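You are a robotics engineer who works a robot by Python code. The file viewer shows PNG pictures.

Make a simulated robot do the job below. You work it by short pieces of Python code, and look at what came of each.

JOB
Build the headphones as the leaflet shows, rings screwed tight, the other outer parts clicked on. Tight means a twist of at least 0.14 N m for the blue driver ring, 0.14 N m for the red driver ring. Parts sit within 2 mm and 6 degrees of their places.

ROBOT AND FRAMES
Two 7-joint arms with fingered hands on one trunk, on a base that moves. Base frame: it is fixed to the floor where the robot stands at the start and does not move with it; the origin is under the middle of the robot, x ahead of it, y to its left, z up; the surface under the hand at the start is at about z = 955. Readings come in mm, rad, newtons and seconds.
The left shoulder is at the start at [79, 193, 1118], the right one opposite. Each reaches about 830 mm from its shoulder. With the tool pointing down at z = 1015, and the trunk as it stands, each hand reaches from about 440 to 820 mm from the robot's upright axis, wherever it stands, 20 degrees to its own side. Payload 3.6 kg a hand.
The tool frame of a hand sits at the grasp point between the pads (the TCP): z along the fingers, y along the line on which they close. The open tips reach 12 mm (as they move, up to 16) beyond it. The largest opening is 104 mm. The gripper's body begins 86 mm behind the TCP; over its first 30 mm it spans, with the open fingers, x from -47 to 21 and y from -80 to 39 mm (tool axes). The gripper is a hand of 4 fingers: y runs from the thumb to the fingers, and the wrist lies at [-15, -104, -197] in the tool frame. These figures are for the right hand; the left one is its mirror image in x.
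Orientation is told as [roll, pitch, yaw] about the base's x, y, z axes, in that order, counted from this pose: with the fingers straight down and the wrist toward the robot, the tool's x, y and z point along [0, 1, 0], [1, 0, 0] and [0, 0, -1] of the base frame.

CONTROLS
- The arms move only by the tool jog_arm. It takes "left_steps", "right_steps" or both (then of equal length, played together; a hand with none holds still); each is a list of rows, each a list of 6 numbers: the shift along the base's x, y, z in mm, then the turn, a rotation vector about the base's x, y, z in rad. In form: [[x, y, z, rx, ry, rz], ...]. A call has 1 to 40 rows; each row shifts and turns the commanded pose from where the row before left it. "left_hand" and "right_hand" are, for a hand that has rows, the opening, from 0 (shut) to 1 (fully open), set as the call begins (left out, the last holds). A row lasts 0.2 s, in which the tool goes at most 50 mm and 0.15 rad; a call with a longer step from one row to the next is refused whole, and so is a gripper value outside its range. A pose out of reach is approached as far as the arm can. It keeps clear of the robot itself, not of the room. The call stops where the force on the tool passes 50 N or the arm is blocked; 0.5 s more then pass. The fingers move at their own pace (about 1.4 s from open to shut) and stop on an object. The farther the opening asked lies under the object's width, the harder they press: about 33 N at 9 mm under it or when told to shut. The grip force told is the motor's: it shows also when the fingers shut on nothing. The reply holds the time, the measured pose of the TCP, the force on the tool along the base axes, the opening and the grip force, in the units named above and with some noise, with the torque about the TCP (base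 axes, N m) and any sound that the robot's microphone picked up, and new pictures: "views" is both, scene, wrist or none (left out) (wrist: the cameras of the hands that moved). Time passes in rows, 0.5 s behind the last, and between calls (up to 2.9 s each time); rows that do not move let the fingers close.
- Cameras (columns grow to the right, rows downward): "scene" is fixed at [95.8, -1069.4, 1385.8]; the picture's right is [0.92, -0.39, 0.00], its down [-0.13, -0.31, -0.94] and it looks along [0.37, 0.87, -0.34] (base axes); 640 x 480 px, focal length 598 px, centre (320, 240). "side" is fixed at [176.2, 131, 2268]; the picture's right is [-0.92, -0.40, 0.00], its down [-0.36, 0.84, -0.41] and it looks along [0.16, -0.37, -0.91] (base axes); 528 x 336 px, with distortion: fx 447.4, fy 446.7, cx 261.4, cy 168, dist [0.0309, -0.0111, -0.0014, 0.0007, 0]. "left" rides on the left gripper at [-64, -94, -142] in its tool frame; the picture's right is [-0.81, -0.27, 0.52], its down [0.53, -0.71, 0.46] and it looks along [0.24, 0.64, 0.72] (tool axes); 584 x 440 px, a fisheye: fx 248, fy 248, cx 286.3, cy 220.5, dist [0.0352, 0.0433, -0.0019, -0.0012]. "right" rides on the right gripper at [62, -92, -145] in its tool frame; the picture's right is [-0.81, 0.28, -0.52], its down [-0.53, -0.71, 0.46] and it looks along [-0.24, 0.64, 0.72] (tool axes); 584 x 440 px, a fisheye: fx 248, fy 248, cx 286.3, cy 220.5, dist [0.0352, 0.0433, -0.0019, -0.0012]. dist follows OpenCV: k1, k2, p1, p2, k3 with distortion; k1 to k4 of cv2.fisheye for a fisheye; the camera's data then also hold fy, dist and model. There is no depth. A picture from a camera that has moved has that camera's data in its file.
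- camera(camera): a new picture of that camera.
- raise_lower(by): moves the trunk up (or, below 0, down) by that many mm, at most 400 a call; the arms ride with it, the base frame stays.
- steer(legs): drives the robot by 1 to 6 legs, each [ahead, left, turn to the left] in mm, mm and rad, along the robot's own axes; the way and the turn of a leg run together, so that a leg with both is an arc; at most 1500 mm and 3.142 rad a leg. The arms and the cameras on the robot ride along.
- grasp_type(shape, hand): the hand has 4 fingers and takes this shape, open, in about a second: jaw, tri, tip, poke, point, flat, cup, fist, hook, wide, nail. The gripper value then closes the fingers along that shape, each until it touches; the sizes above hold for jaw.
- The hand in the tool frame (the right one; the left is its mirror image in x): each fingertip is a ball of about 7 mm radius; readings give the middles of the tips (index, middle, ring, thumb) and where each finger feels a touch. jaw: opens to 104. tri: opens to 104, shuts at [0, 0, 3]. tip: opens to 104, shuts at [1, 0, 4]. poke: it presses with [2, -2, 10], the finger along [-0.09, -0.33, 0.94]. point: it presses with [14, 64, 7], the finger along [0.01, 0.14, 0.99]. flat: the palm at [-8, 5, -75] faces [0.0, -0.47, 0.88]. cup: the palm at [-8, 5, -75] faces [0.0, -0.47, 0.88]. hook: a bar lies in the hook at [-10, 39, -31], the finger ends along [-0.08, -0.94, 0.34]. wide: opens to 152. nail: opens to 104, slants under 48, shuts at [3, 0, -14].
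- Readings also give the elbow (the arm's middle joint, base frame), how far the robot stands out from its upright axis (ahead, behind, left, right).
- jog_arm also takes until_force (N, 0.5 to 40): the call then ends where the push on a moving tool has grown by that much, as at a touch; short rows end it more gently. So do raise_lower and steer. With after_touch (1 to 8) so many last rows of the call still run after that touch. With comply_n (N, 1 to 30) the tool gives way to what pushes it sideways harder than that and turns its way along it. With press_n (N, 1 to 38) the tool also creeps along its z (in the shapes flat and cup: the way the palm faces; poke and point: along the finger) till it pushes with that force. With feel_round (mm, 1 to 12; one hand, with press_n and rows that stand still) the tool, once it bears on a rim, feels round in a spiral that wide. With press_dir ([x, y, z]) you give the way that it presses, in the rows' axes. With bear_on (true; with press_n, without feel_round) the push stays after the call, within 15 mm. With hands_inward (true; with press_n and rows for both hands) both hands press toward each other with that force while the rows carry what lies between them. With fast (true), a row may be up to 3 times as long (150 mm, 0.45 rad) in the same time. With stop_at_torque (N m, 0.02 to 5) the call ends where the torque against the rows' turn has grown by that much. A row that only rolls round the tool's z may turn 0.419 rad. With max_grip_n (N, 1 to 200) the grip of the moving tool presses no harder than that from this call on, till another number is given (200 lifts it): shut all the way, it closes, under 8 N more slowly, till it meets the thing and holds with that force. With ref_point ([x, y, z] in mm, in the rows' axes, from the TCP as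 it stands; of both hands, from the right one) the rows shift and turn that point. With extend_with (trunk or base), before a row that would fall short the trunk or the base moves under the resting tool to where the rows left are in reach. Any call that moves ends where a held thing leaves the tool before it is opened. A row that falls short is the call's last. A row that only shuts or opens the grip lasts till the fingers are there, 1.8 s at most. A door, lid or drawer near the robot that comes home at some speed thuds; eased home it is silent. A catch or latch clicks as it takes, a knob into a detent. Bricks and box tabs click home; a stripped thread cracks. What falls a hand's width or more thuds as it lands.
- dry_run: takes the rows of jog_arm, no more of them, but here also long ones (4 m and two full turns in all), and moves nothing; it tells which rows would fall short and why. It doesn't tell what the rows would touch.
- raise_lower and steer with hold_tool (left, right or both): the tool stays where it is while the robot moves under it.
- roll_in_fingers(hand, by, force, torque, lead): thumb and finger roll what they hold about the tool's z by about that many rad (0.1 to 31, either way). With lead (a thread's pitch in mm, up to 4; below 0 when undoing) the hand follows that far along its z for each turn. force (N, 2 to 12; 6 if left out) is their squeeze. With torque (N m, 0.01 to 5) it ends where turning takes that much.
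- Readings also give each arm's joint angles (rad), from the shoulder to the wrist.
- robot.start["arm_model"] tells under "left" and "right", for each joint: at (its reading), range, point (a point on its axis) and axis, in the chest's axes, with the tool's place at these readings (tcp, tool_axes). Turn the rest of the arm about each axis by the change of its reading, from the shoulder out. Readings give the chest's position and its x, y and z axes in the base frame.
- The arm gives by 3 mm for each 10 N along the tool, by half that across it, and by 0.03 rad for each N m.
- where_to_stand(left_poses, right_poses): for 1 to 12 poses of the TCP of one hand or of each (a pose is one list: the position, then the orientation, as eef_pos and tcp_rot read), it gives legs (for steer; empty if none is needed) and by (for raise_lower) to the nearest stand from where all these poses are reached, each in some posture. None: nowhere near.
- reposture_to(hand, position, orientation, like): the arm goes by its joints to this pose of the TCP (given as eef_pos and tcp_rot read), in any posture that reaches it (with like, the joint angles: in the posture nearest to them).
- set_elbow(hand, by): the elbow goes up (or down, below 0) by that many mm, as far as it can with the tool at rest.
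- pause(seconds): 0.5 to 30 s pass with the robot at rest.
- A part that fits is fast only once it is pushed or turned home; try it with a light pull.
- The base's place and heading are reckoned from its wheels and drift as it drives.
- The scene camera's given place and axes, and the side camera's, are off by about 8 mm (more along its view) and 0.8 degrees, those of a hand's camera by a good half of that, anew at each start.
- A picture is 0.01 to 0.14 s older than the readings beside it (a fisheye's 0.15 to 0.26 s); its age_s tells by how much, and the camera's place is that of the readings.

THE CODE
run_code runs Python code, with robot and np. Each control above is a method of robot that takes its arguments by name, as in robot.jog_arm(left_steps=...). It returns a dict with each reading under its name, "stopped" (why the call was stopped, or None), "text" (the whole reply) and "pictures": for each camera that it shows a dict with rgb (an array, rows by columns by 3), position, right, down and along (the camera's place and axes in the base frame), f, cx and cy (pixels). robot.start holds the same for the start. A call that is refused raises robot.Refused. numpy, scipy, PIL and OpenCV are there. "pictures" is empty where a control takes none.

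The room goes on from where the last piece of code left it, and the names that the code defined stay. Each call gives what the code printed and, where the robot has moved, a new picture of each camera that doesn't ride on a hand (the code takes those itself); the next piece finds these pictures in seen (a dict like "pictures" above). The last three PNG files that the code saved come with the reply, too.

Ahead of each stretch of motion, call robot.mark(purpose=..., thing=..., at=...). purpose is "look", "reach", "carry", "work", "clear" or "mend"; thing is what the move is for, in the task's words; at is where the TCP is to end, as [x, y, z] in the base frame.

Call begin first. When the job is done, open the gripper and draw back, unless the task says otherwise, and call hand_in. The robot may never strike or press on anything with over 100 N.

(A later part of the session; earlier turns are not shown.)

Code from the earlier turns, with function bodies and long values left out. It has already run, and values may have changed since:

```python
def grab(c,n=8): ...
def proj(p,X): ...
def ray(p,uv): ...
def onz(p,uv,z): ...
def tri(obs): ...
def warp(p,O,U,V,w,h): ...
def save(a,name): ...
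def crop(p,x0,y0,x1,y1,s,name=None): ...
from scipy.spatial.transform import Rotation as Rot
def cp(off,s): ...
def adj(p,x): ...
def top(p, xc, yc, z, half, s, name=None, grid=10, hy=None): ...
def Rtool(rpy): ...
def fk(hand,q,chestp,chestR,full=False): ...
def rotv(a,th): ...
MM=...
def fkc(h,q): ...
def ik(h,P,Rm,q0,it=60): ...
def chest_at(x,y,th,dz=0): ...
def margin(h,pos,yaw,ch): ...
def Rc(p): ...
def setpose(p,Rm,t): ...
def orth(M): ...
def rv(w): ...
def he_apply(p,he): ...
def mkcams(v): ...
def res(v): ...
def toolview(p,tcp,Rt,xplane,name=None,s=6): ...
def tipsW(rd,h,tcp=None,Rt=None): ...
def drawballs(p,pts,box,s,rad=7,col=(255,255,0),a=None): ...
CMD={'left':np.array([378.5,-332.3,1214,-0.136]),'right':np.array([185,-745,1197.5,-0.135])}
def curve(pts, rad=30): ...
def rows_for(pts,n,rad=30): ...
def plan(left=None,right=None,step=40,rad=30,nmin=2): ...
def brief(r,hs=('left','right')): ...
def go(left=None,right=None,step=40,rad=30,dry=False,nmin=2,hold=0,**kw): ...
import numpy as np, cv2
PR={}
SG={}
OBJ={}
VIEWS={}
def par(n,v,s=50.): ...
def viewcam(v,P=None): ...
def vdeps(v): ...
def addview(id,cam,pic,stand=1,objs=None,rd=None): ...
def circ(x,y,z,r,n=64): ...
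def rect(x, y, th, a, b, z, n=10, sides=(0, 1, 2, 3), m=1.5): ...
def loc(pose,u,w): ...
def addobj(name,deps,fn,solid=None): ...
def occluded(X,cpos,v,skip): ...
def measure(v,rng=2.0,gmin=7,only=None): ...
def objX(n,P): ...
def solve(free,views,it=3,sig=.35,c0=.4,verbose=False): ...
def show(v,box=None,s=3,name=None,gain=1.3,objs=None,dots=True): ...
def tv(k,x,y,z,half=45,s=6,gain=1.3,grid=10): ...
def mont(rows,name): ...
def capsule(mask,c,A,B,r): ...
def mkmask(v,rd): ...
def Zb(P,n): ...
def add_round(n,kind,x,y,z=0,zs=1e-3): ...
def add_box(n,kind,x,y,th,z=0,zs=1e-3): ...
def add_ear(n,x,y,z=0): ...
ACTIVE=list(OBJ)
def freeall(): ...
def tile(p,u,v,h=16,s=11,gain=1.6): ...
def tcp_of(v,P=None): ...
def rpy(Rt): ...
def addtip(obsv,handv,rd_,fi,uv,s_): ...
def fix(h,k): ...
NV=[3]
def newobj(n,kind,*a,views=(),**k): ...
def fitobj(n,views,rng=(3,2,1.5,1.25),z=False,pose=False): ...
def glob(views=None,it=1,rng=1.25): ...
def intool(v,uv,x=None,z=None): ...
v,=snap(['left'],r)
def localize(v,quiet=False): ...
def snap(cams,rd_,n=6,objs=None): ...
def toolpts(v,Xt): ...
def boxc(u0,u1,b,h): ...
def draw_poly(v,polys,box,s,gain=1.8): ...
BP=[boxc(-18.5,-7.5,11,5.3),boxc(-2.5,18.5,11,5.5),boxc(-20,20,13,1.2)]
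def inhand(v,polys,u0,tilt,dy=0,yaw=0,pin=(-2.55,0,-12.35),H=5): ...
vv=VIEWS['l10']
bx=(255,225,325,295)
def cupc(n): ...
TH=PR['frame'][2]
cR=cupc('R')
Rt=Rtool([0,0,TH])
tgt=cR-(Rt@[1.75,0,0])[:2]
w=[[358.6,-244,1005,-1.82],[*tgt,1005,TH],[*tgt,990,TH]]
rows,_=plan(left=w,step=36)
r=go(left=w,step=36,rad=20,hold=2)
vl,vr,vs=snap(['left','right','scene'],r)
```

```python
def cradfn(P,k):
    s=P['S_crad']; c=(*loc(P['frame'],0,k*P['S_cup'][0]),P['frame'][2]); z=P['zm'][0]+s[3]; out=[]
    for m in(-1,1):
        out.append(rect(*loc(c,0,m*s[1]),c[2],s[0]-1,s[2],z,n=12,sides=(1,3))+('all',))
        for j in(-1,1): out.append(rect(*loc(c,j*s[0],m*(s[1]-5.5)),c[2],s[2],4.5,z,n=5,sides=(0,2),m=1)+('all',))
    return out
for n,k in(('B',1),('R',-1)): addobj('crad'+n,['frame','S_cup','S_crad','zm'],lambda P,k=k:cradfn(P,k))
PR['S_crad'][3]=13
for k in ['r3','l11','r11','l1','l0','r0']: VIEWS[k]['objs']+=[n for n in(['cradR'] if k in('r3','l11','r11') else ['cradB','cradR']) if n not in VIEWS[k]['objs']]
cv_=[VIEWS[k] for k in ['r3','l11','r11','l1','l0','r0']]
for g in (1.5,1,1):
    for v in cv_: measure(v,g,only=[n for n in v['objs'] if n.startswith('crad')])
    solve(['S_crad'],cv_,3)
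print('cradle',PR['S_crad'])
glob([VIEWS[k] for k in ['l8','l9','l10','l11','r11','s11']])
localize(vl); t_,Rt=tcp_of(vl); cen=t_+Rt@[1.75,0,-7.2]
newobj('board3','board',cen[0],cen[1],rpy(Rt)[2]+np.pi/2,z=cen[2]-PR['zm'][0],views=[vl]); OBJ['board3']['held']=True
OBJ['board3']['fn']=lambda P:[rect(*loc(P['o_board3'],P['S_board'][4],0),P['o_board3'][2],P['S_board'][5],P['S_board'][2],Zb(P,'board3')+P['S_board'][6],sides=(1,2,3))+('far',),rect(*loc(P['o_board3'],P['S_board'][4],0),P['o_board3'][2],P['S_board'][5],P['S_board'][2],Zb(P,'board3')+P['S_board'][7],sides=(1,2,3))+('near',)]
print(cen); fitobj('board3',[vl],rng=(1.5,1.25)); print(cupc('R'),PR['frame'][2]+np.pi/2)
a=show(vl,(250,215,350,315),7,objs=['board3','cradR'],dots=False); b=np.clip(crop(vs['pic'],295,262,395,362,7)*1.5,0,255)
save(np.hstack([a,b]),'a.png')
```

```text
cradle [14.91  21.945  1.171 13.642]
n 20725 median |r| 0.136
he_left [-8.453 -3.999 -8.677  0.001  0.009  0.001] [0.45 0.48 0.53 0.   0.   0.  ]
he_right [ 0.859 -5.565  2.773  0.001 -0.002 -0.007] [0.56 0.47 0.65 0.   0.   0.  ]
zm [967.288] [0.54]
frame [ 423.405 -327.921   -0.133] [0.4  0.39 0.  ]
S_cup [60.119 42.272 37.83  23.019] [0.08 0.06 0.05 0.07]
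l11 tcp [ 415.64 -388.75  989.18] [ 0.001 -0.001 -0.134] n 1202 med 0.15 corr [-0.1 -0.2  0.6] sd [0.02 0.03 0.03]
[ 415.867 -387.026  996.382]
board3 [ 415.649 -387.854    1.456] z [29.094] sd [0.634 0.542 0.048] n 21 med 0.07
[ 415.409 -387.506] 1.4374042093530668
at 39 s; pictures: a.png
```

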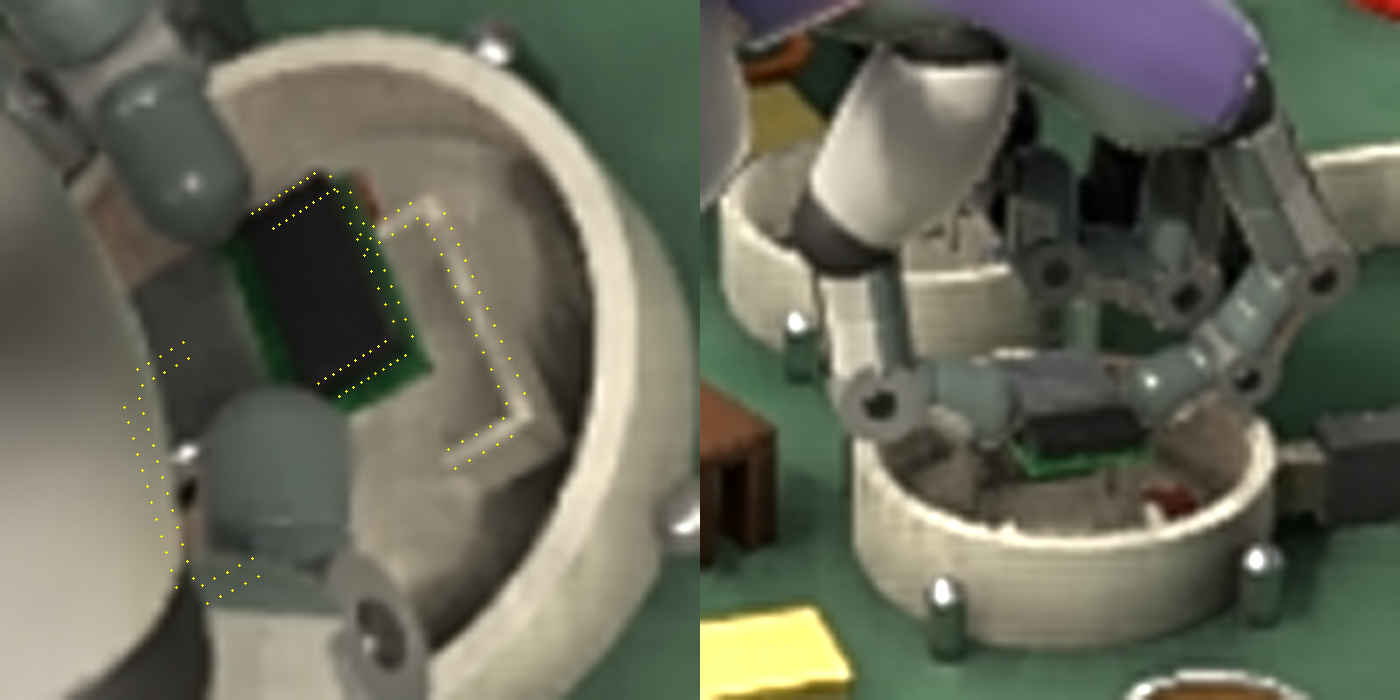

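```python
def inframe(X,n):
    d=np.asarray(X)[...,:2]-cupc(n); c,s=np.cos(PR['frame'][2]),np.sin(PR['frame'][2]); return np.stack([d[...,0]*c+d[...,1]*s,-d[...,0]*s+d[...,1]*c],-1).round(2)
def ftop(v,n,z,half=30,s=12,gain=1.8,rects=(),circs=(),u0=0,w0=0,grid=True):
    # top view in the frame's axes: up = u, left = w
    th=PR['frame'][2]; U=np.array([np.cos(th),np.sin(th),0]); W=np.array([-np.sin(th),np.cos(th),0]); C=np.r_[cupc(n),PR['zm'][0]+z]+u0*U+w0*W
    a=warp(viewcam(v),C+half*U+half*W,-W/s,-U/s,int(2*half*s),int(2*half*s)); a=np.ascontiguousarray(np.clip(a*gain,0,255).astype(np.uint8))
    tf=lambda u,w:(int(round((half-w+w0)*s)),int(round((half-u+u0)*s)))
    for (uc,wc,a_,b_) in rects:
        X,_=rect(uc,wc,0,a_,b_,0,n=14,m=0)
        for q in X: cv2.circle(a,tf(q[0],q[1]),1,(255,255,0),-1)
    for rr in circs:
        for q in circ(0,0,0,rr,72)[0]: cv2.circle(a,tf(q[0],q[1]),1,(255,255,0),-1)
    return a
zb=cen[2]-PR['zm'][0]
save(np.hstack([ftop(vl,'R',zb+1,28,9,2.2,[(0,0,13,20)]),ftop(vl,'R',zb+5.3,28,9,2.2,[(0,-13,11,5.5),(0,8,11,10.5)]),ftop(vs,'R',zb+1,28,9,2.2,[(0,0,13,20)])]),'a.png')
save(np.hstack([ftop(vl,'R',13.6,28,9,1.3,[(0,0,13.8,20.8)]),ftop(VIEWS['r3'],'R',13.6,28,9,1.1,[(0,0,13.8,20.8)]),ftop(vs,'R',zb+5.3,28,9,2.2,[(0,-13,11,5.5),(0,8,11,10.5)])]),'b.png')
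```

```text
at 39 s; pictures: a.png, b.png
```

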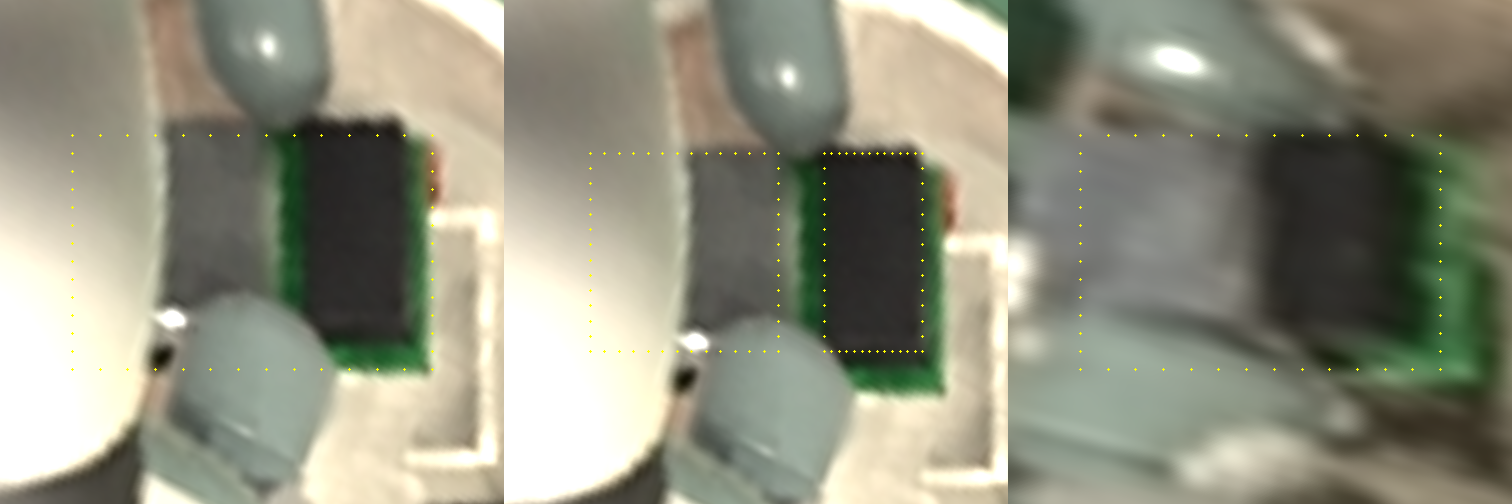

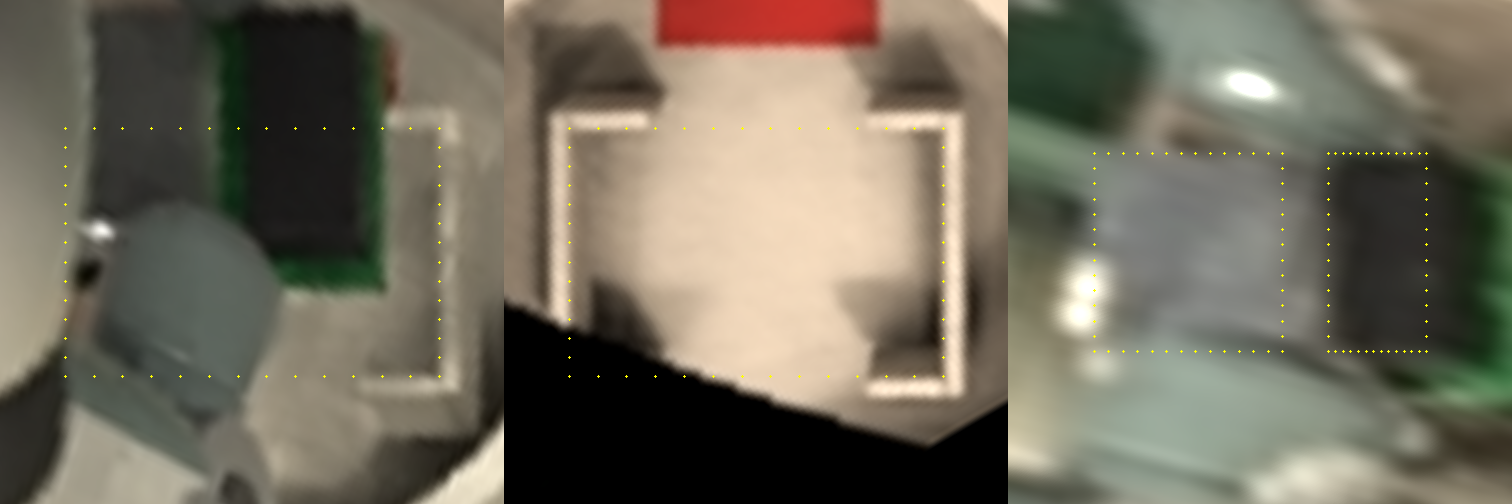

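```python
fix('left',vl['id']); c=CMD['left'].copy()
robot.mark(purpose="carry",thing="circuit board",at=[c[0]-.3,c[1]+.1,979.5])
r=go(left=[[c[0]-.3,c[1]+.1,979.3,c[3]+.001]],step=4,hold=2,until_force=1.2)
vl,vs=snap(['left','scene'],r)
t_,Rt=tcp_of(vl); cen=t_+Rt@[1.1,0,-7.2]; zb=cen[2]-PR['zm'][0]; print(inframe(cen,'R'),zb)
save(np.hstack([ftop(vl,'R',zb+1,28,9,2.2,[(0,0,13,20)]),ftop(vl,'R',13.6,28,9,1.3,[(0,0,13.8,20.8)]),np.clip(crop(vs['pic'],310,280,382,352,7)*1.5,0,255)]),'a.png')
```

```text
stopped: stopped in row 6 (left hand): the force on the tool changed by as much as was asked; the commanded pose now lies on the row's line, as far along as the tool got | t 40.5
  >> left joints allow a turn about the tool's z of: [2.793, -1.222]
  >> stopped in row 6 (left hand): the force on the tool changed by as much as was asked; the commanded pose now lies on the row's line, as far along as the tool got
  left [416.5, -389.0, 981.3] [0.003, 0.0, -0.135] F [0.0, -0.2, 0.6] M [0.04, -0.01, -0.01] w 21.4 g 4.8 tips [-3.4, 17.6, -13.8] [-2.4, -20.1, -15.0] {'left_mean force': [-0.3, -0.83, 0.23], 'left_touch': [[-1.8, 13.5, -11.8], None, None, [-2.8, -12.9, -11.7]]}
l12 tcp [ 416.01 -389.53  980.3 ] [ 0.001 -0.002 -0.135] n 1081 med 0.16 corr [-0.8 -0.4 -1.1] sd [0.02 0.03 0.03]
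[ 0.85 -0.84] 20.217067264255206
at 41 s; pictures: scene, side, a.png
```

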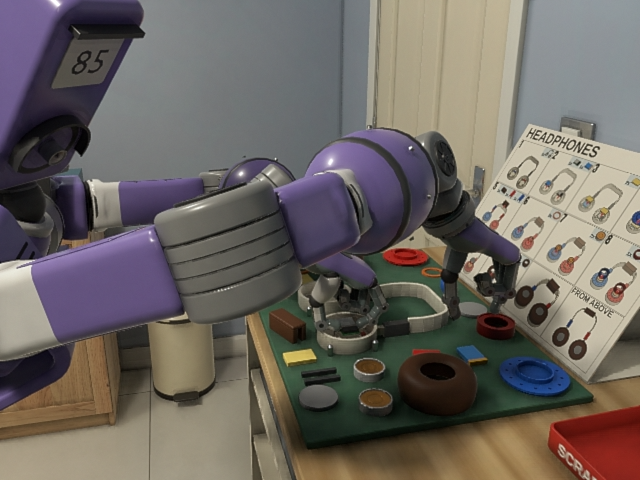

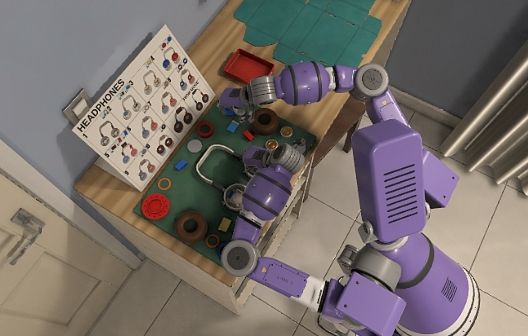

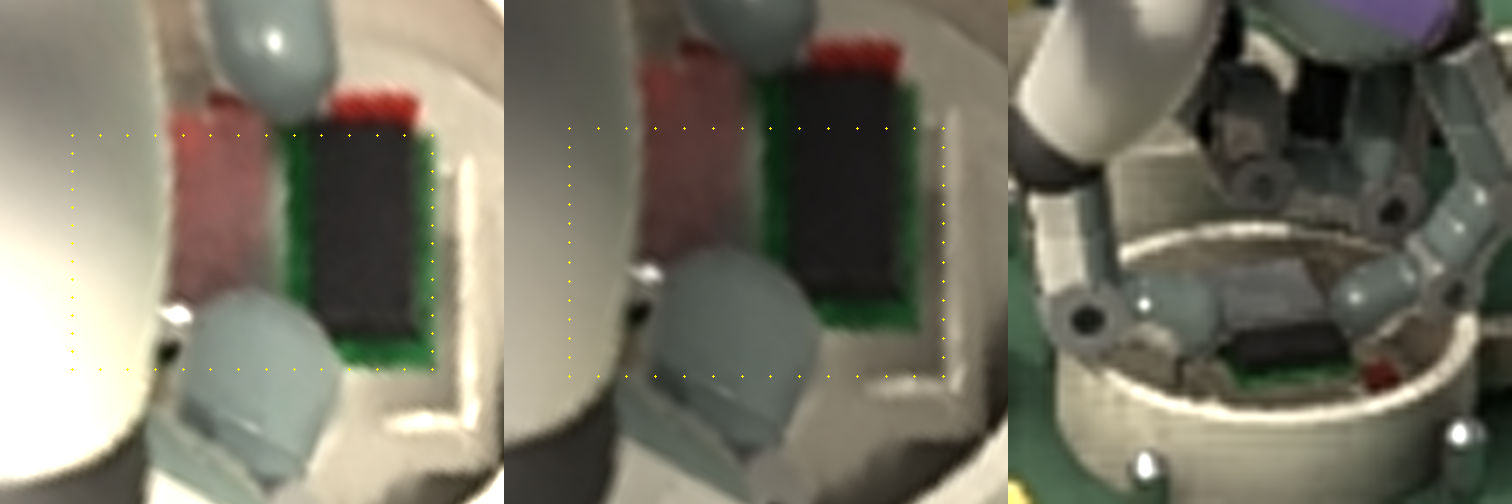

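```python
def uw(du,dw,dz=0):
    th=PR['frame'][2]; return [float(du*np.cos(th)-dw*np.sin(th)),float(du*np.sin(th)+dw*np.cos(th)),float(dz),0,0,0]
fix('left',vl['id'])
d=uw(-.55,.85,.2); r=robot.jog_arm(left_steps=[d,[0]*6,[0]*6]); CMD['left'][:3]+=d[:3]; brief(r,['left'])
vl,=snap(['left'],r)
t_,Rt=tcp_of(vl); cen=t_+Rt@[1.1,0,-7.2]; zb=cen[2]-PR['zm'][0]; print(inframe(cen,'R'),zb)
save(np.hstack([ftop(vl,'R',zb+1,28,9,2.0,[(0,0,13,20)]),ftop(vl,'R',zb+5.3,28,9,2.0,[(0,-13,11,5.5),(0,8,11,10.5)])]),'a.png')
```

```text
stopped: None | t 41.2
  >> left joints allow a turn about the tool's z of: [2.793, -1.222]
  left [416.9, -387.4, 981.0] [0.003, 0.0, -0.135] F [-0.5, 0.4, -0.6] M [-0.02, -0.02, -0.04] w 21.5 g 4.9 tips [-2.1, 17.5, -14.1] [-2.4, -20.1, -15.0] {'left_mean force': [-0.16, 0.14, -0.03], 'left_touch': [[-1.5, 12.9, -12.3], None, None, [-1.4, -13.1, -12.2]]}
l13 tcp [ 415.46 -388.24  980.28] [ 0.001 -0.001 -0.136] n 1101 med 0.16 corr [ 0.2 -0.5  0.7] sd [0.02 0.03 0.03]
[0.14 0.37] 20.193912639948962
at 41 s; pictures: scene, side, a.png
```

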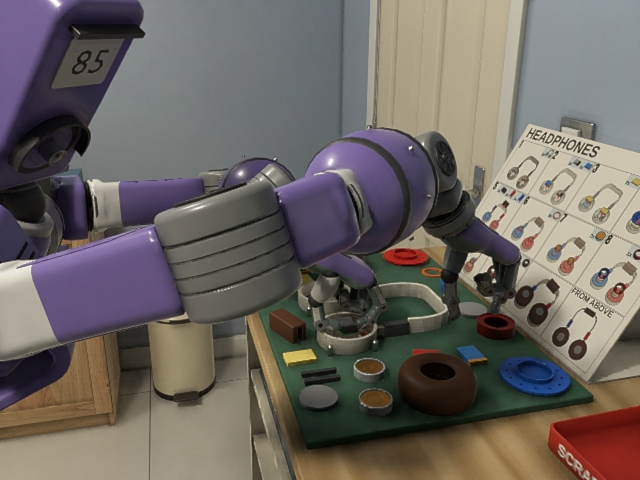

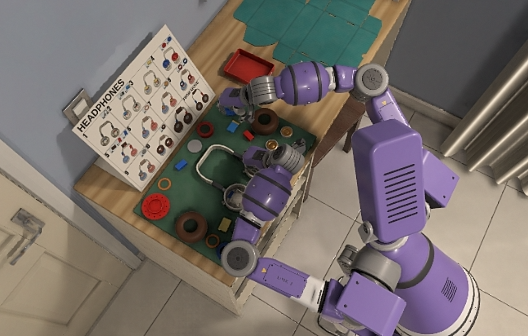

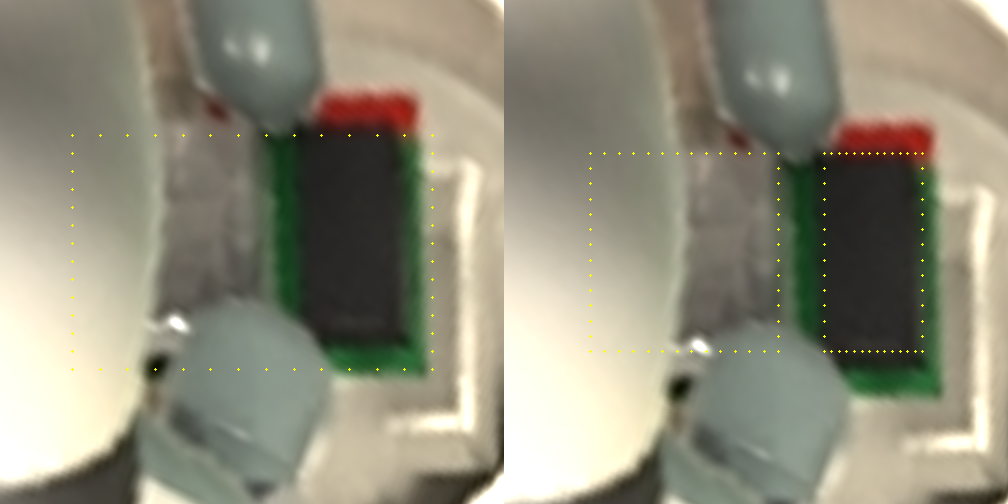

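```python
fix('left',vl['id'])
d=uw(0,-.4,0); r=robot.jog_arm(left_steps=[d,[0]*6,[0]*6]); CMD['left'][:3]+=d[:3]
vl,=snap(['left'],r)
t_,Rt=tcp_of(vl); cen=t_+Rt@[1.3,0,-7.2]; e=inframe(cen,'R'); print(e)
if abs(e).max()<.5:
    robot.mark(purpose="clear",thing="circuit board",at=[*t_[:2],1000])
    r=robot.jog_arm(left_steps=[[0]*6,[0]*6,[0]*6],left_hand=0.31); brief(r,['left'])
    vl,vs=snap(['left','scene'],r)
    save(np.hstack([ftop(vl,'R',4,35,7,1.8,[(0,0,13,20)]),ftop(vl,'R',8.3,35,7,1.8,[(0,-13,11,5.5),(0,8,11,10.5)]),np.clip(crop(vs['pic'],310,282,380,352,7)*1.5,0,255)]),'a.png')
```

```text
l14 tcp [ 416.03 -389.51  980.2 ] [ 0.001 -0.001 -0.135] n 1089 med 0.16 corr [-1.1 -0.4 -1.6] sd [0.02 0.03 0.03]
[ 0.88 -0.61]
at 42 s; pictures: scene, side
```

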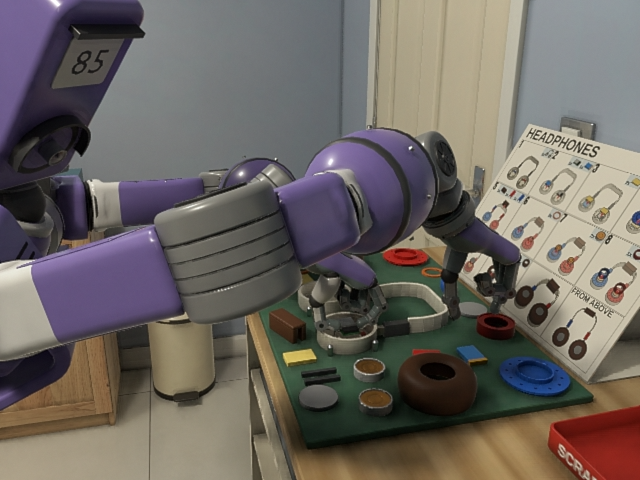

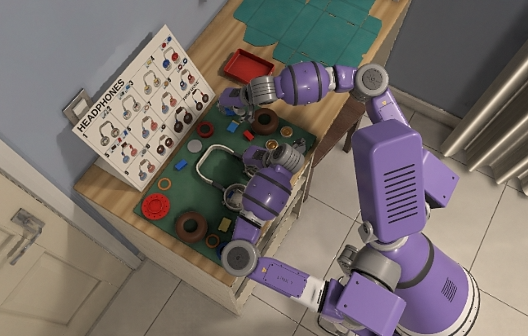

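```python
for k in ['l11','l12','l13','l14']: print(k,VIEWS[k]['rd']['left_joint angles'],VIEWS[k]['rd']['chest position'],VIEWS[k]['rd']['left_elbow'],VIEWS[k]['rd']['right_joint angles'],tcp_of(VIEWS[k])[0].round(2))
print(r['text'])
q=np.array(r['left_joint angles']); p_,A_,pts,axs=fkc('left',q); cR_=np.array(r['chest axes']).T
print((cR_@np.cross(axs,p_-pts).T*0.001).round(2))
```

```text
l11 [2.091, 0.227, -1.309, 1.812, 0.937, -1.784, 1.428] [-27.6, -268.4, 1126.3] [329.6, -79.7, 1113.7] [-0.579, 2.562, 1.26, 1.382, 1.491, -1.096, 0.801] [ 415.64 -388.75  989.18]
l12 [2.075, 0.227, -1.319, 1.815, 0.92, -1.773, 1.431] [-27.6, -268.3, 1126.3] [330.0, -78.2, 1110.4] [-0.579, 2.562, 1.258, 1.382, 1.491, -1.096, 0.801] [ 416.01 -389.53  980.3 ]
l13 [2.075, 0.232, -1.318, 1.82, 0.922, -1.775, 1.431] [-27.6, -268.3, 1126.3] [327.9, -79.0, 1108.6] [-0.579, 2.562, 1.258, 1.382, 1.491, -1.096, 0.801] [ 415.46 -388.24  980.28]
l14 [2.075, 0.227, -1.319, 1.815, 0.92, -1.773, 1.431] [-27.6, -268.3, 1126.3] [327.0, -79.0, 1106.3] [-0.579, 2.562, 1.258, 1.382, 1.491, -1.096, 0.801] [ 416.03 -389.51  980.2 ]
clock: 41.9
left_eef_pos: [417.0, -388.5, 981.5]
left_tcp_rot: [0.003, 0.0, -0.135]
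left_wrist_force: [0.1, -0.8, -0.6]
left_mean force: [-0.12, -0.02, -0.39]
left_moment: [0.02, 0.0, 0.02]
left_width: 21.4
left_gripper_force: 4.7
left_shape: nail
left_fingertips: [[-2.1, 17.5, -14.1], [8.9, -3.1, -56.9], [24.8, -4.9, -64.3], [-2.4, -20.1, -15.0]]
left_touch: [[-1.3, 12.5, -12.4], -, -, [-2.3, -12.6, -11.5]]
left_joint angles: [2.075, 0.227, -1.319, 1.815, 0.92, -1.773, 1.431]
left_elbow: [327.0, -79.0, 1106.3]
right_eef_pos: [551.0, -492.0, 1040.5]
right_tcp_rot: [0.003, -0.002, -0.082]
right_wrist_force: [-0.1, -0.2, -0.4]
right_mean force: [0.08, -0.15, 0.11]
right_moment: [-0.01, 0.0, 0.03]
right_width: 42.9
right_gripper_force: 0.1
right_shape: tip
right_fingertips: [[-0.3, 29.0, 3.7], [-9.1, -4.3, -46.3], [-25.3, -7.1, -56.1], [0.2, -30.5, 3.5]]
right_joint angles: [-0.579, 2.562, 1.258, 1.382, 1.491, -1.096, 0.801]
right_elbow: [195.4, -643.1, 1223.3]
left joints allow a turn about the tool's z of: [2.793, -1.222]
trunk travel left (down, up): [-348.0, 188.0]
robot x, y, heading: [-87.5, -262.7, -0.142]
stands out: [717.0, 274.0, 293.0, 415.0]
chest position: [-27.6, -268.3, 1126.3]
chest axes: [[0.8427, -0.1158, -0.5258], [0.1362, 0.9907, 0.0], [0.5209, -0.0716, 0.8506]]
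[[ 0.13  0.31  0.03 -0.27 -0.2  -0.01  0.01]
 [-0.02  0.41 -0.12 -0.09  0.   -0.22 -0.04]
 [ 0.44 -0.01  0.34  0.03 -0.1   0.03  0.01]]
at 42 s; pictures: none, as the robot has not moved
```

```python
fix('left',vl['id'])
robot.mark(purpose="carry",thing="circuit board",at=[415.3,-388.8,980])
d=uw(-.45,.05,0); r=robot.jog_arm(left_steps=[d,[0]*6,[0]*6]); CMD['left'][:3]+=d[:3]; print(r['left_joint angles'])
vl,=snap(['left'],r)
t_,Rt=tcp_of(vl); cen=t_+Rt@[1.3,0,-7.2]; e=inframe(cen,'R'); print(e)
if abs(e).max()<.62:
    robot.mark(purpose="clear",thing="circuit board",at=[*t_[:2],1000])
    r=robot.jog_arm(left_steps=[[0]*6,[0]*6,[0]*6],left_hand=0.31); brief(r,['left'])
    vl,vs=snap(['left','scene'],r)
    save(np.hstack([ftop(vl,'R',4,35,7,1.8,[(0,0,13,20)]),ftop(vl,'R',8.3,35,7,1.8,[(0,-13,11,5.5),(0,8,11,10.5)]),np.clip(crop(vs['pic'],310,282,380,352,7)*1.5,0,255)]),'a.png')
```

```text
[2.073, 0.229, -1.318, 1.819, 0.92, -1.777, 1.433]
l15 tcp [ 415.07 -389.24  980.31] [ 0.001 -0.002 -0.136] n 1081 med 0.15 corr [-0.6 -2.6  0.4] sd [0.02 0.03 0.03]
[-0.12 -0.47]
stopped: None | t 44.2
  >> left joints allow a turn about the tool's z of: [2.793, -1.222]
  left [417.2, -387.8, 981.1] [0.003, 0.0, -0.135] F [0.9, 0.4, 0.7] M [0.03, 0.03, -0.01] w 32.4 g 0.0 tips [-1.8, 23.1, -13.6] [-1.6, -24.3, -15.1] {'left_mean force': [0.25, -0.01, 0.58], 'left_touch': [None, None, None, [-0.7, -38.3, -10.0]]}
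l16 tcp [ 415.22 -389.1   980.54] [ 0.001 -0.    -0.135] n 1113 med 0.16 corr [-0.6 -2.5  0.3] sd [0.02 0.03 0.03]
at 44 s; pictures: scene, side, a.png
```

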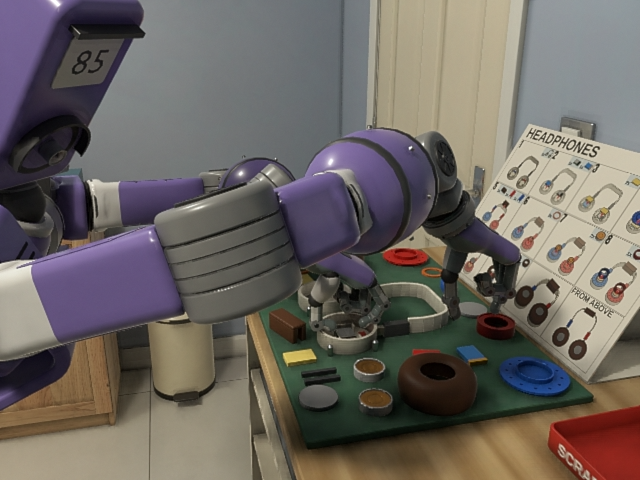

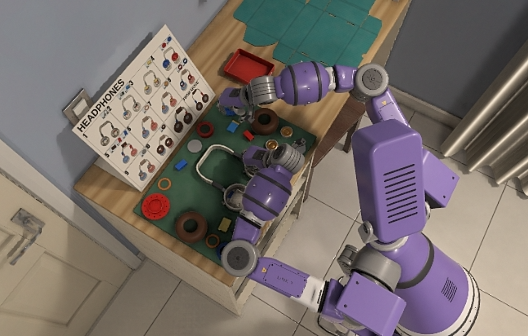

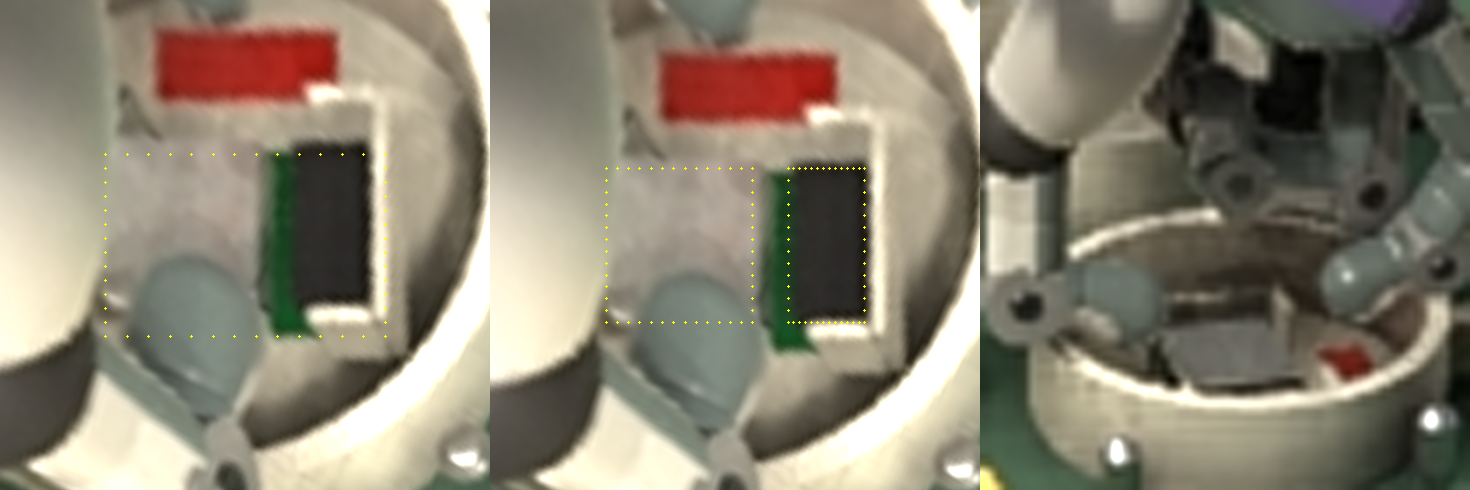

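```python
fix('left',vl['id']); localize(VIEWS['r11']); fix('right','r11')
cB=cupc('B')
rows,_=plan(left=[[415,-385,1040,-.135],[440,-60,1050,-.3]],right=[[550,-490,1045,-.08],[*cB,1040,TH]]); print(robot.dry_run(**rows)['text'])
chp=np.array(r['chest position']); chR=np.array(r['chest axes']).T; q0=np.array(r['right_joint angles'])
def ikw(h,pose,seed):
    q,err,mg,pts=ik(h,chR.T@(np.array(pose[:3])-chp),chR.T@Rtool([0,0,pose[3]]),seed,40); return q,err,mg.min(),chp+chR@pts[3]
for pose in ([555,-493,1080,-.13],[500,-560,1120,-.13]):
    q1,err,mg,el=ikw('right',pose,[2.2,.7,-1.4,1.5,1.1,-1.3,.8]); print(pose,q1,err,mg,el)
    for t in np.linspace(0,1,9):
        p_,A_,pts=fk('right',q0+(q1-q0)*t,chp,chR,True); print('  ',p_.round(),rpy(A_).round(2),pts[3].round())
```

```text
r11 tcp [ 551.33 -492.62 1039.71] [-0.001 -0.004 -0.081] n 745 med 0.12 corr [-0.5 -0.3 -1.1] sd [0.08 0.05 0.08]
right hand would fall short: row 4, 5, 6, 7, 8, 9, 10, 11, 12, 13 (row 4: joint 2 at its end (1 is at the shoulder); short by 19.0 mm and 0.0 rad; the last pose is in reach with the trunk moved by -150.0 mm; with extend_with the robot looks for a place from which the rows are in reach)
left fingertips at the last pose, as now bent (base frame): [[463.0, -67.0, 1064.0], [440.0, -49.0, 1103.0], [443.0, -33.0, 1111.0], [418.0, -53.0, 1065.0]]
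right fingertips at the last pose, as now bent (base frame): [[460.0, -271.0, 1037.0], [426.0, -276.0, 1088.0], [421.0, -291.0, 1097.0], [402.0, -264.0, 1038.0]]
[555, -493, 1080, -0.13] [ 2.341  0.547 -1.391  1.297  1.235 -1.423  0.736] 4.4624854033992163e-13 0.5840039526439627 [ 215.522 -635.146 1181.25 ]
   [ 552. -493. 1040.] [ 0.   -0.   -0.08] [ 195. -642. 1224.]
   [ 503. -710. 1130.] [-0.09 -0.15 -0.45] [ 103. -698. 1267.]
   [ 394. -870. 1152.] [-0.   -0.18 -0.79] [  11. -739. 1254.]
   [ 307. -947. 1089.] [ 0.15 -0.05 -1.01] [ -47. -765. 1195.]
   [ 300. -936.  990.] [ 0.28  0.13 -1.03] [ -50. -775. 1118.]
   [ 369. -853.  925.] [ 0.39  0.26 -0.86] [   2. -767. 1061.]
   [ 462. -728.  930.] [ 0.43  0.27 -0.58] [  86. -742. 1050.]
   [ 528. -597.  991.] [ 0.3   0.16 -0.32] [ 168. -697. 1095.]
   [ 555. -493. 1080.] [ 0.   -0.   -0.13] [ 216. -635. 1181.]
[500, -560, 1120, -0.13] [ 2.407  0.767 -1.343  1.459  1.32  -1.511  0.663] 3.0603756553088375e-13 0.49622393959447875 [ 166.96  -687.431 1190.291]
   [ 552. -493. 1040.] [ 0.   -0.   -0.08] [ 195. -642. 1224.]
   [ 505. -691. 1135.] [-0.11 -0.14 -0.41] [ 107. -692. 1273.]
   [ 402. -840. 1171.] [-0.05 -0.19 -0.72] [  15. -730. 1269.]
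   [ 313. -919. 1131.] [ 0.09 -0.1  -0.93] [ -48. -757. 1221.]
   [ 292. -923. 1052.] [ 0.23  0.05 -0.96] [ -62. -772. 1152.]
   [ 341. -863.  994.] [ 0.34  0.17 -0.81] [ -25. -774. 1096.]
   [ 417. -762.  993.] [ 0.38  0.19 -0.57] [  46. -762. 1079.]
   [ 476. -651. 1043.] [ 0.27  0.11 -0.32] [ 120. -733. 1114.]
   [ 500. -560. 1120.] [ 0.   -0.   -0.13] [ 167. -687. 1190.]
at 44 s; pictures: scene, side
```

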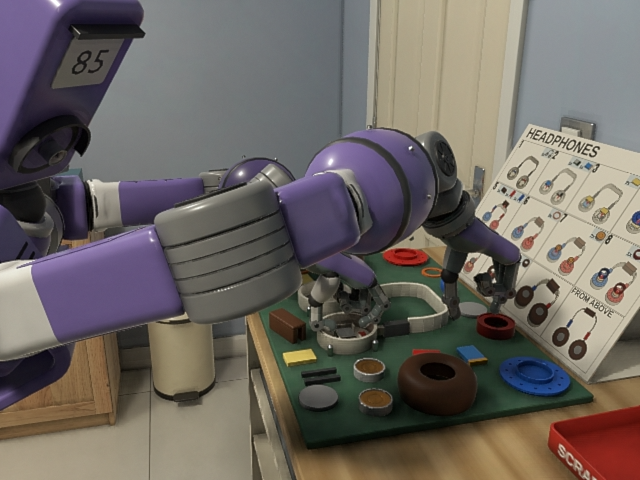

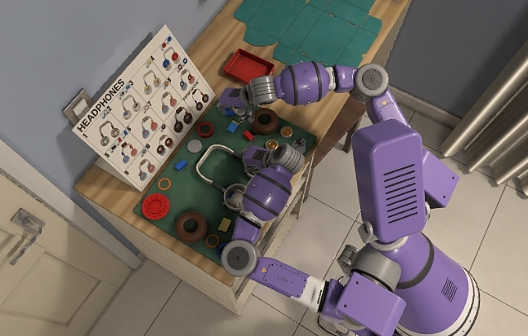

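```python
def sweep(qa,qb,h='right'):
    Ps=np.array([fk(h,qa+(qb-qa)*t,chp,chR)[0] for t in np.linspace(0,1,15)]); a,b=Ps[0],Ps[-1]
    u=np.clip((Ps-a)@(b-a)/max((b-a)@(b-a),1e-6),0,1); dev=np.linalg.norm(Ps-(a+u[:,None]*(b-a)),axis=1).max()
    return dev,min(a[2],b[2])-Ps[:,2].min(),np.linalg.norm(np.diff(Ps,axis=0),axis=1).sum(),Ps
def follow(h,q,pa,pb,n=10):
    m=MM[h]
    for t in np.linspace(0,1,n+1)[1:]:
        ps=np.array(pa)+(np.array(pb)-pa)*t; P_=chR.T@(ps[:3]-chp); Rm=chR.T@Rtool([0,0,ps[3]])
        for k in range(4):
            p,A,pts,axs=fkc(h,q); e=np.r_[(P_-p)/300,Rot.from_matrix(Rm@A.T).as_rotvec()]; J=np.r_[np.cross(axs,p-pts).T/300,axs.T]
            q=q+J.T@np.linalg.solve(J@J.T+1e-4*np.eye(6),e)
    return q
ends=[([545,-500,1100,-.13],s_) for s_ in ([2.2,.7,-1.4,1.5,1.1,-1.3,.8],)]
qe=ikw('right',*ends[0])[0]; qe2=qe.copy()
out=[]
for x in (250,320,390,460):
  for y in (-620,-700,-780,-860):
    for z in (1090,1160):
      for yw in (-.6,-.1):
        qa=follow('right',q0,CMD['right'],[x,y,z,yw])
        if (qa<MM['right']['lo']).any() or (qa>MM['right']['hi']).any(): continue
        dev,sink,L,Ps=sweep(qa,qe); out.append((round(L+np.linalg.norm(CMD['right'][:3]-[x,y,z])),round(dev),round(sink),x,y,z,yw,qa.round(2).tolist()))
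for o in sorted(out,key=lambda o:o[1]+2*max(o[2]-30,0))[:14]: print(o)
```

```text
(800, 110, 81, 250, -620, 1090, -0.1, [-0.09, 1.59, 1.35, 2.3, 1.63, -1.59, 0.72])
(816, 118, 83, 250, -620, 1090, -0.6, [-0.02, 1.74, 1.25, 2.37, 1.51, -1.8, 1.32])
(874, 145, 70, 250, -620, 1160, -0.1, [0.0, 1.73, 1.41, 2.13, 1.75, -1.7, 0.7])
(893, 154, 72, 250, -620, 1160, -0.6, [0.07, 1.86, 1.32, 2.19, 1.64, -1.88, 1.24])
(869, 116, 103, 250, -700, 1090, -0.1, [-0.11, 1.48, 1.36, 2.11, 1.59, -1.61, 0.42])
(870, 117, 103, 250, -700, 1090, -0.6, [-0.04, 1.57, 1.26, 2.21, 1.39, -1.79, 0.99])
(939, 147, 89, 250, -700, 1160, -0.6, [0.06, 1.71, 1.31, 2.04, 1.5, -1.89, 0.94])
(934, 145, 90, 250, -700, 1160, -0.1, [-0.02, 1.63, 1.41, 1.94, 1.68, -1.74, 0.41])
(816, 144, 107, 320, -620, 1090, -0.1, [-0.2, 1.77, 1.29, 2.12, 1.56, -1.44, 0.71])
(849, 152, 107, 320, -620, 1090, -0.6, [-0.13, 1.91, 1.2, 2.17, 1.43, -1.65, 1.31])
(1036, 158, 110, 250, -780, 1160, -0.6, [0.04, 1.64, 1.31, 1.84, 1.39, -1.85, 0.66])
(902, 187, 96, 320, -620, 1160, -0.1, [-0.11, 1.89, 1.36, 1.95, 1.68, -1.56, 0.66])
(975, 134, 125, 250, -780, 1090, -0.6, [-0.06, 1.49, 1.28, 2.0, 1.31, -1.74, 0.69])
(935, 195, 97, 320, -620, 1160, -0.6, [-0.04, 2.01, 1.26, 2.0, 1.55, -1.74, 1.21])
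at 44 s; pictures: none, as the robot has not moved
```

```python
def ik_q1(h,pose,q,q1):
    q=np.array(q,float); P_=chR.T@(np.array(pose[:3])-chp); Rm=chR.T@Rtool([0,0,pose[3]])
    for t in np.r_[np.linspace(q[0],q1,8),[q1]*4]:
        q[0]=t
        for k in range(2):
            p,A,pts,axs=fkc(h,q); e=np.r_[(P_-p)/300,Rot.from_matrix(Rm@A.T).as_rotvec()]; J=np.r_[np.cross(axs,p-pts).T/300,axs.T][:,1:]
            q[1:]+=np.linalg.lstsq(J,e,rcond=1e-3)[0]
    return q,np.linalg.norm(e)
out=[]
EN=[]
for ep in ([550,-495,1060,-.13],[550,-495,1090,-.13]):
    for q1 in (1.5,1.7,1.9,2.1,2.3):
        q,e=ik_q1('right',ep,qe,q1); mg=np.minimum(q-MM['right']['lo'],MM['right']['hi']-q).min()
        el=fk('right',q,chp,chR,True)[2][3]; print(ep,q.round(2),round(e,4),round(mg,2),el.round())
        if e<1e-3 and mg>.08: EN.append((ep,q))
for x in (250,290,330,370):
  for y in (-560,-620):
    for z in (1110,1150,1190):
        qa=follow('right',q0,CMD['right'],[x,y,z,-.1])
        if (qa<MM['right']['lo']+.05).any() or (qa>MM['right']['hi']-.05).any(): continue
        for ep,q in EN:
            dev,sink,L,Ps=sweep(qa,q); out.append((round(L+np.linalg.norm(CMD['right'][:3]-[x,y,z])),round(dev),round(sink),x,y,z,ep[2],q[0].round(1),Ps[Ps[:,2].argmin()].round().tolist()))
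for o in sorted([o for o in out if o[1]<175 and o[2]<35])[:14]: print(o)
```

```text
[550, -495, 1060, -0.13] [   1.5   -19.89   13.22    3.96 -120.37   22.8   114.33] 2.1323 -117.51 [ 151. -224. 1034.]
[550, -495, 1060, -0.13] [  1.7   -7.19   4.11   1.52  75.12  -2.86 -80.13] 2.3209 -77.13 [ 148. -224. 1029.]
[550, -495, 1060, -0.13] [ 1.9   0.35 -0.64  1.36  0.66 -1.77  0.5 ] 0.0 0.23 [ 244. -593. 1072.]
[550, -495, 1060, -0.13] [ 2.1   0.52 -1.04  1.36  0.99 -1.58  0.68] 0.0 0.42 [ 226. -631. 1123.]
[550, -495, 1060, -0.13] [ 2.3   0.58 -1.39  1.36  1.21 -1.41  0.77] 0.0 0.6 [ 212. -644. 1169.]
[550, -495, 1090, -0.13] [  1.5    3.77  12.89   3.83 -20.56 -12.57 155.94] 3.0111 -152.94 [-193. -246. 1282.]
[550, -495, 1090, -0.13] [ 1.7  -2.28  2.51  1.32 -4.06 -1.88 -2.86] 0.3057 -1.88 [-184. -190. 1172.]
[550, -495, 1090, -0.13] [ 1.9   0.21 -0.41  1.31  0.44 -1.89  0.34] 0.0 0.12 [ 259. -556. 1073.]
[550, -495, 1090, -0.13] [ 2.1   0.45 -0.91  1.31  0.92 -1.68  0.61] 0.0 0.33 [ 236. -616. 1126.]
[550, -495, 1090, -0.13] [ 2.3   0.54 -1.28  1.31  1.18 -1.49  0.71] 0.0 0.51 [ 218. -635. 1173.]
at 44 s; pictures: none, as the robot has not moved
```

```python
L=[[415,-387,1025,-.135],[440,-65,1050,-.3]]; Rr=[[530,-500,1080,-.08],[255,-625,1125,-.13]]
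rows,_=plan(left=L,right=Rr); print(robot.dry_run(**rows)['text'].split('\n')[0])
robot.mark(purpose="clear",thing="circuit board",at=[440,-65,1050])
r=go(left=L,right=Rr,rad=35,left_hand=0.35,hold=1); q0=np.array(r['right_joint angles']); print(q0,r['right_elbow'])
chp=np.array(r['chest position']); chR=np.array(r['chest axes']).T
for ep in ([540,-497,1090,-.13],[430,-540,1100,-.13],[330,-590,1110,-.13]):
    q1=ikw('right',ep,[2.2,.7,-1.4,1.5,1.1,-1.3,.8])[0]; print(ep,q1.round(2),np.round(sweep(q0,q1)[:3]))
```

```text
every row is in reach
stopped: None | t 47.4
  >> left joints allow a turn about the tool's z of: [3.142, -2.793]
  >> right joints allow a turn about the tool's z of: [2.443, -2.967]
  left [440.3, -62.2, 1050.4] [0.0, 0.0, -0.298] F [0.0, 1.4, 0.4] M [-0.03, 0.02, -0.01] w 36.6 g 0.1 tips [-2.8, 25.1, -13.8] [-1.3, -25.9, -14.3] {}
  right [255.8, -625.0, 1125.7] [0.002, -0.007, -0.127] F [-0.4, -0.6, -0.3] M [-0.02, -0.01, -0.01] w 42.9 g 0.1 tips [-0.3, 29.0, 3.7] [0.2, -30.5, 3.5] {}
[-0.003  1.667  1.335  2.197  1.676 -1.646  0.716] [-42.4, -770.1, 1161.3]
[540, -497, 1090, -0.13] [ 2.37  0.59 -1.39  1.36  1.26 -1.45  0.75] [123.  71. 481.]
[430, -540, 1100, -0.13] [ 2.42  0.93 -1.35  1.83  1.35 -1.56  0.87] [ 73.  38. 294.]
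[330, -590, 1110, -0.13] [ 2.41  1.24 -1.2   2.1   1.49 -1.65  0.83] [ 41.  19. 148.]
at 47 s; pictures: scene, side
```

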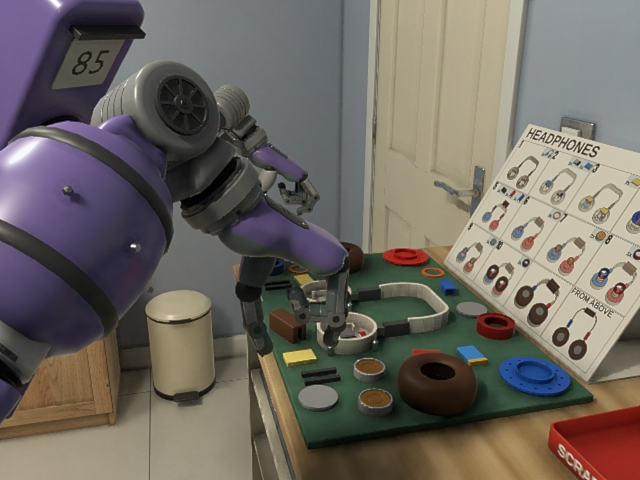

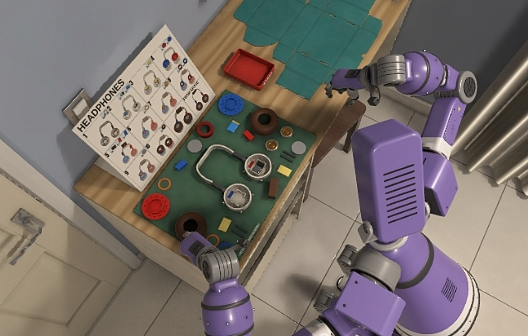

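```python
ep=[430,-540,1100,-.13]; q1=ikw('right',ep,[2.2,.7,-1.4,1.5,1.1,-1.3,.8])[0]
robot.mark(purpose="reach",thing="battery",at=[554,-493,1000])
try:
    r=robot.reposture_to(hand='right',position=ep[:3],orientation=[0,0,ep[3]],like=q1.tolist()); brief(r,['right']); print(r['right_joint angles'],r['right_elbow'])
    CMD['right']=np.array(ep,float); ob=PR['o_bat']
    r=go(right=[[ob[0]-5,ob[1]-2,1020,ob[2]-np.pi/2],[ob[0],ob[1],992,ob[2]-np.pi/2]],right_hand=0.34,hold=2,step=36); print(r['right_joint angles'])
    vr,vl=snap(['right','left'],r); fitobj('bat',[vr,VIEWS['r3'],VIEWS['r11'],VIEWS['s0'],VIEWS['l1']],rng=(1.5,1.25))
    show(vr,(200,190,380,350),5,'a.png',dots=False)
except robot.Refused as e: print('refused',e)
```

```text
stopped: None | t 52.0
  right [430.1, -539.8, 1099.9] [0.005, -0.003, -0.128] F [-1.1, 0.3, 0.0] M [0.01, -0.03, 0.01] w 42.9 g 0.0 tips [-0.3, 29.0, 3.7] [0.2, -30.5, 3.5] {}
[-0.164, 2.262, 1.044, 1.829, 1.614, -1.176, 0.901] [83.0, -704.5, 1271.0]
stopped: None | t 53.8
  >> right joints allow a turn about the tool's z of: [0.0, -0.873]
  right [555.4, -493.3, 991.0] [-0.005, 0.003, -0.128] F [1.6, 0.9, -0.4] M [0.0, -0.02, -0.04] w 36.1 g 0.1 tips [0.3, 25.1, 3.7] [-0.1, -26.3, 2.8] {'right_mean force': [-0.24, 0.24, -0.25]}
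[-0.648, 2.564, 1.227, 1.417, 1.395, -1.051, 0.916]
r17 tcp [ 554.53 -493.8   990.72] [-0.004  0.004 -0.127] n 703 med 0.14 corr [-0.   1.3  0.2] sd [0.04 0.03 0.05]
l17 tcp [ 438.68  -63.14 1050.06] [ 0.001  0.001 -0.299] n 1602 med 0.14 corr [-0.8 -0.5 -0.4] sd [0.08 0.05 0.11]
bat [ 553.764 -492.327    1.447] z [0.] sd [0.057 0.09  0.005] n 181 med 0.15
at 54 s; pictures: scene, side, a.png
```

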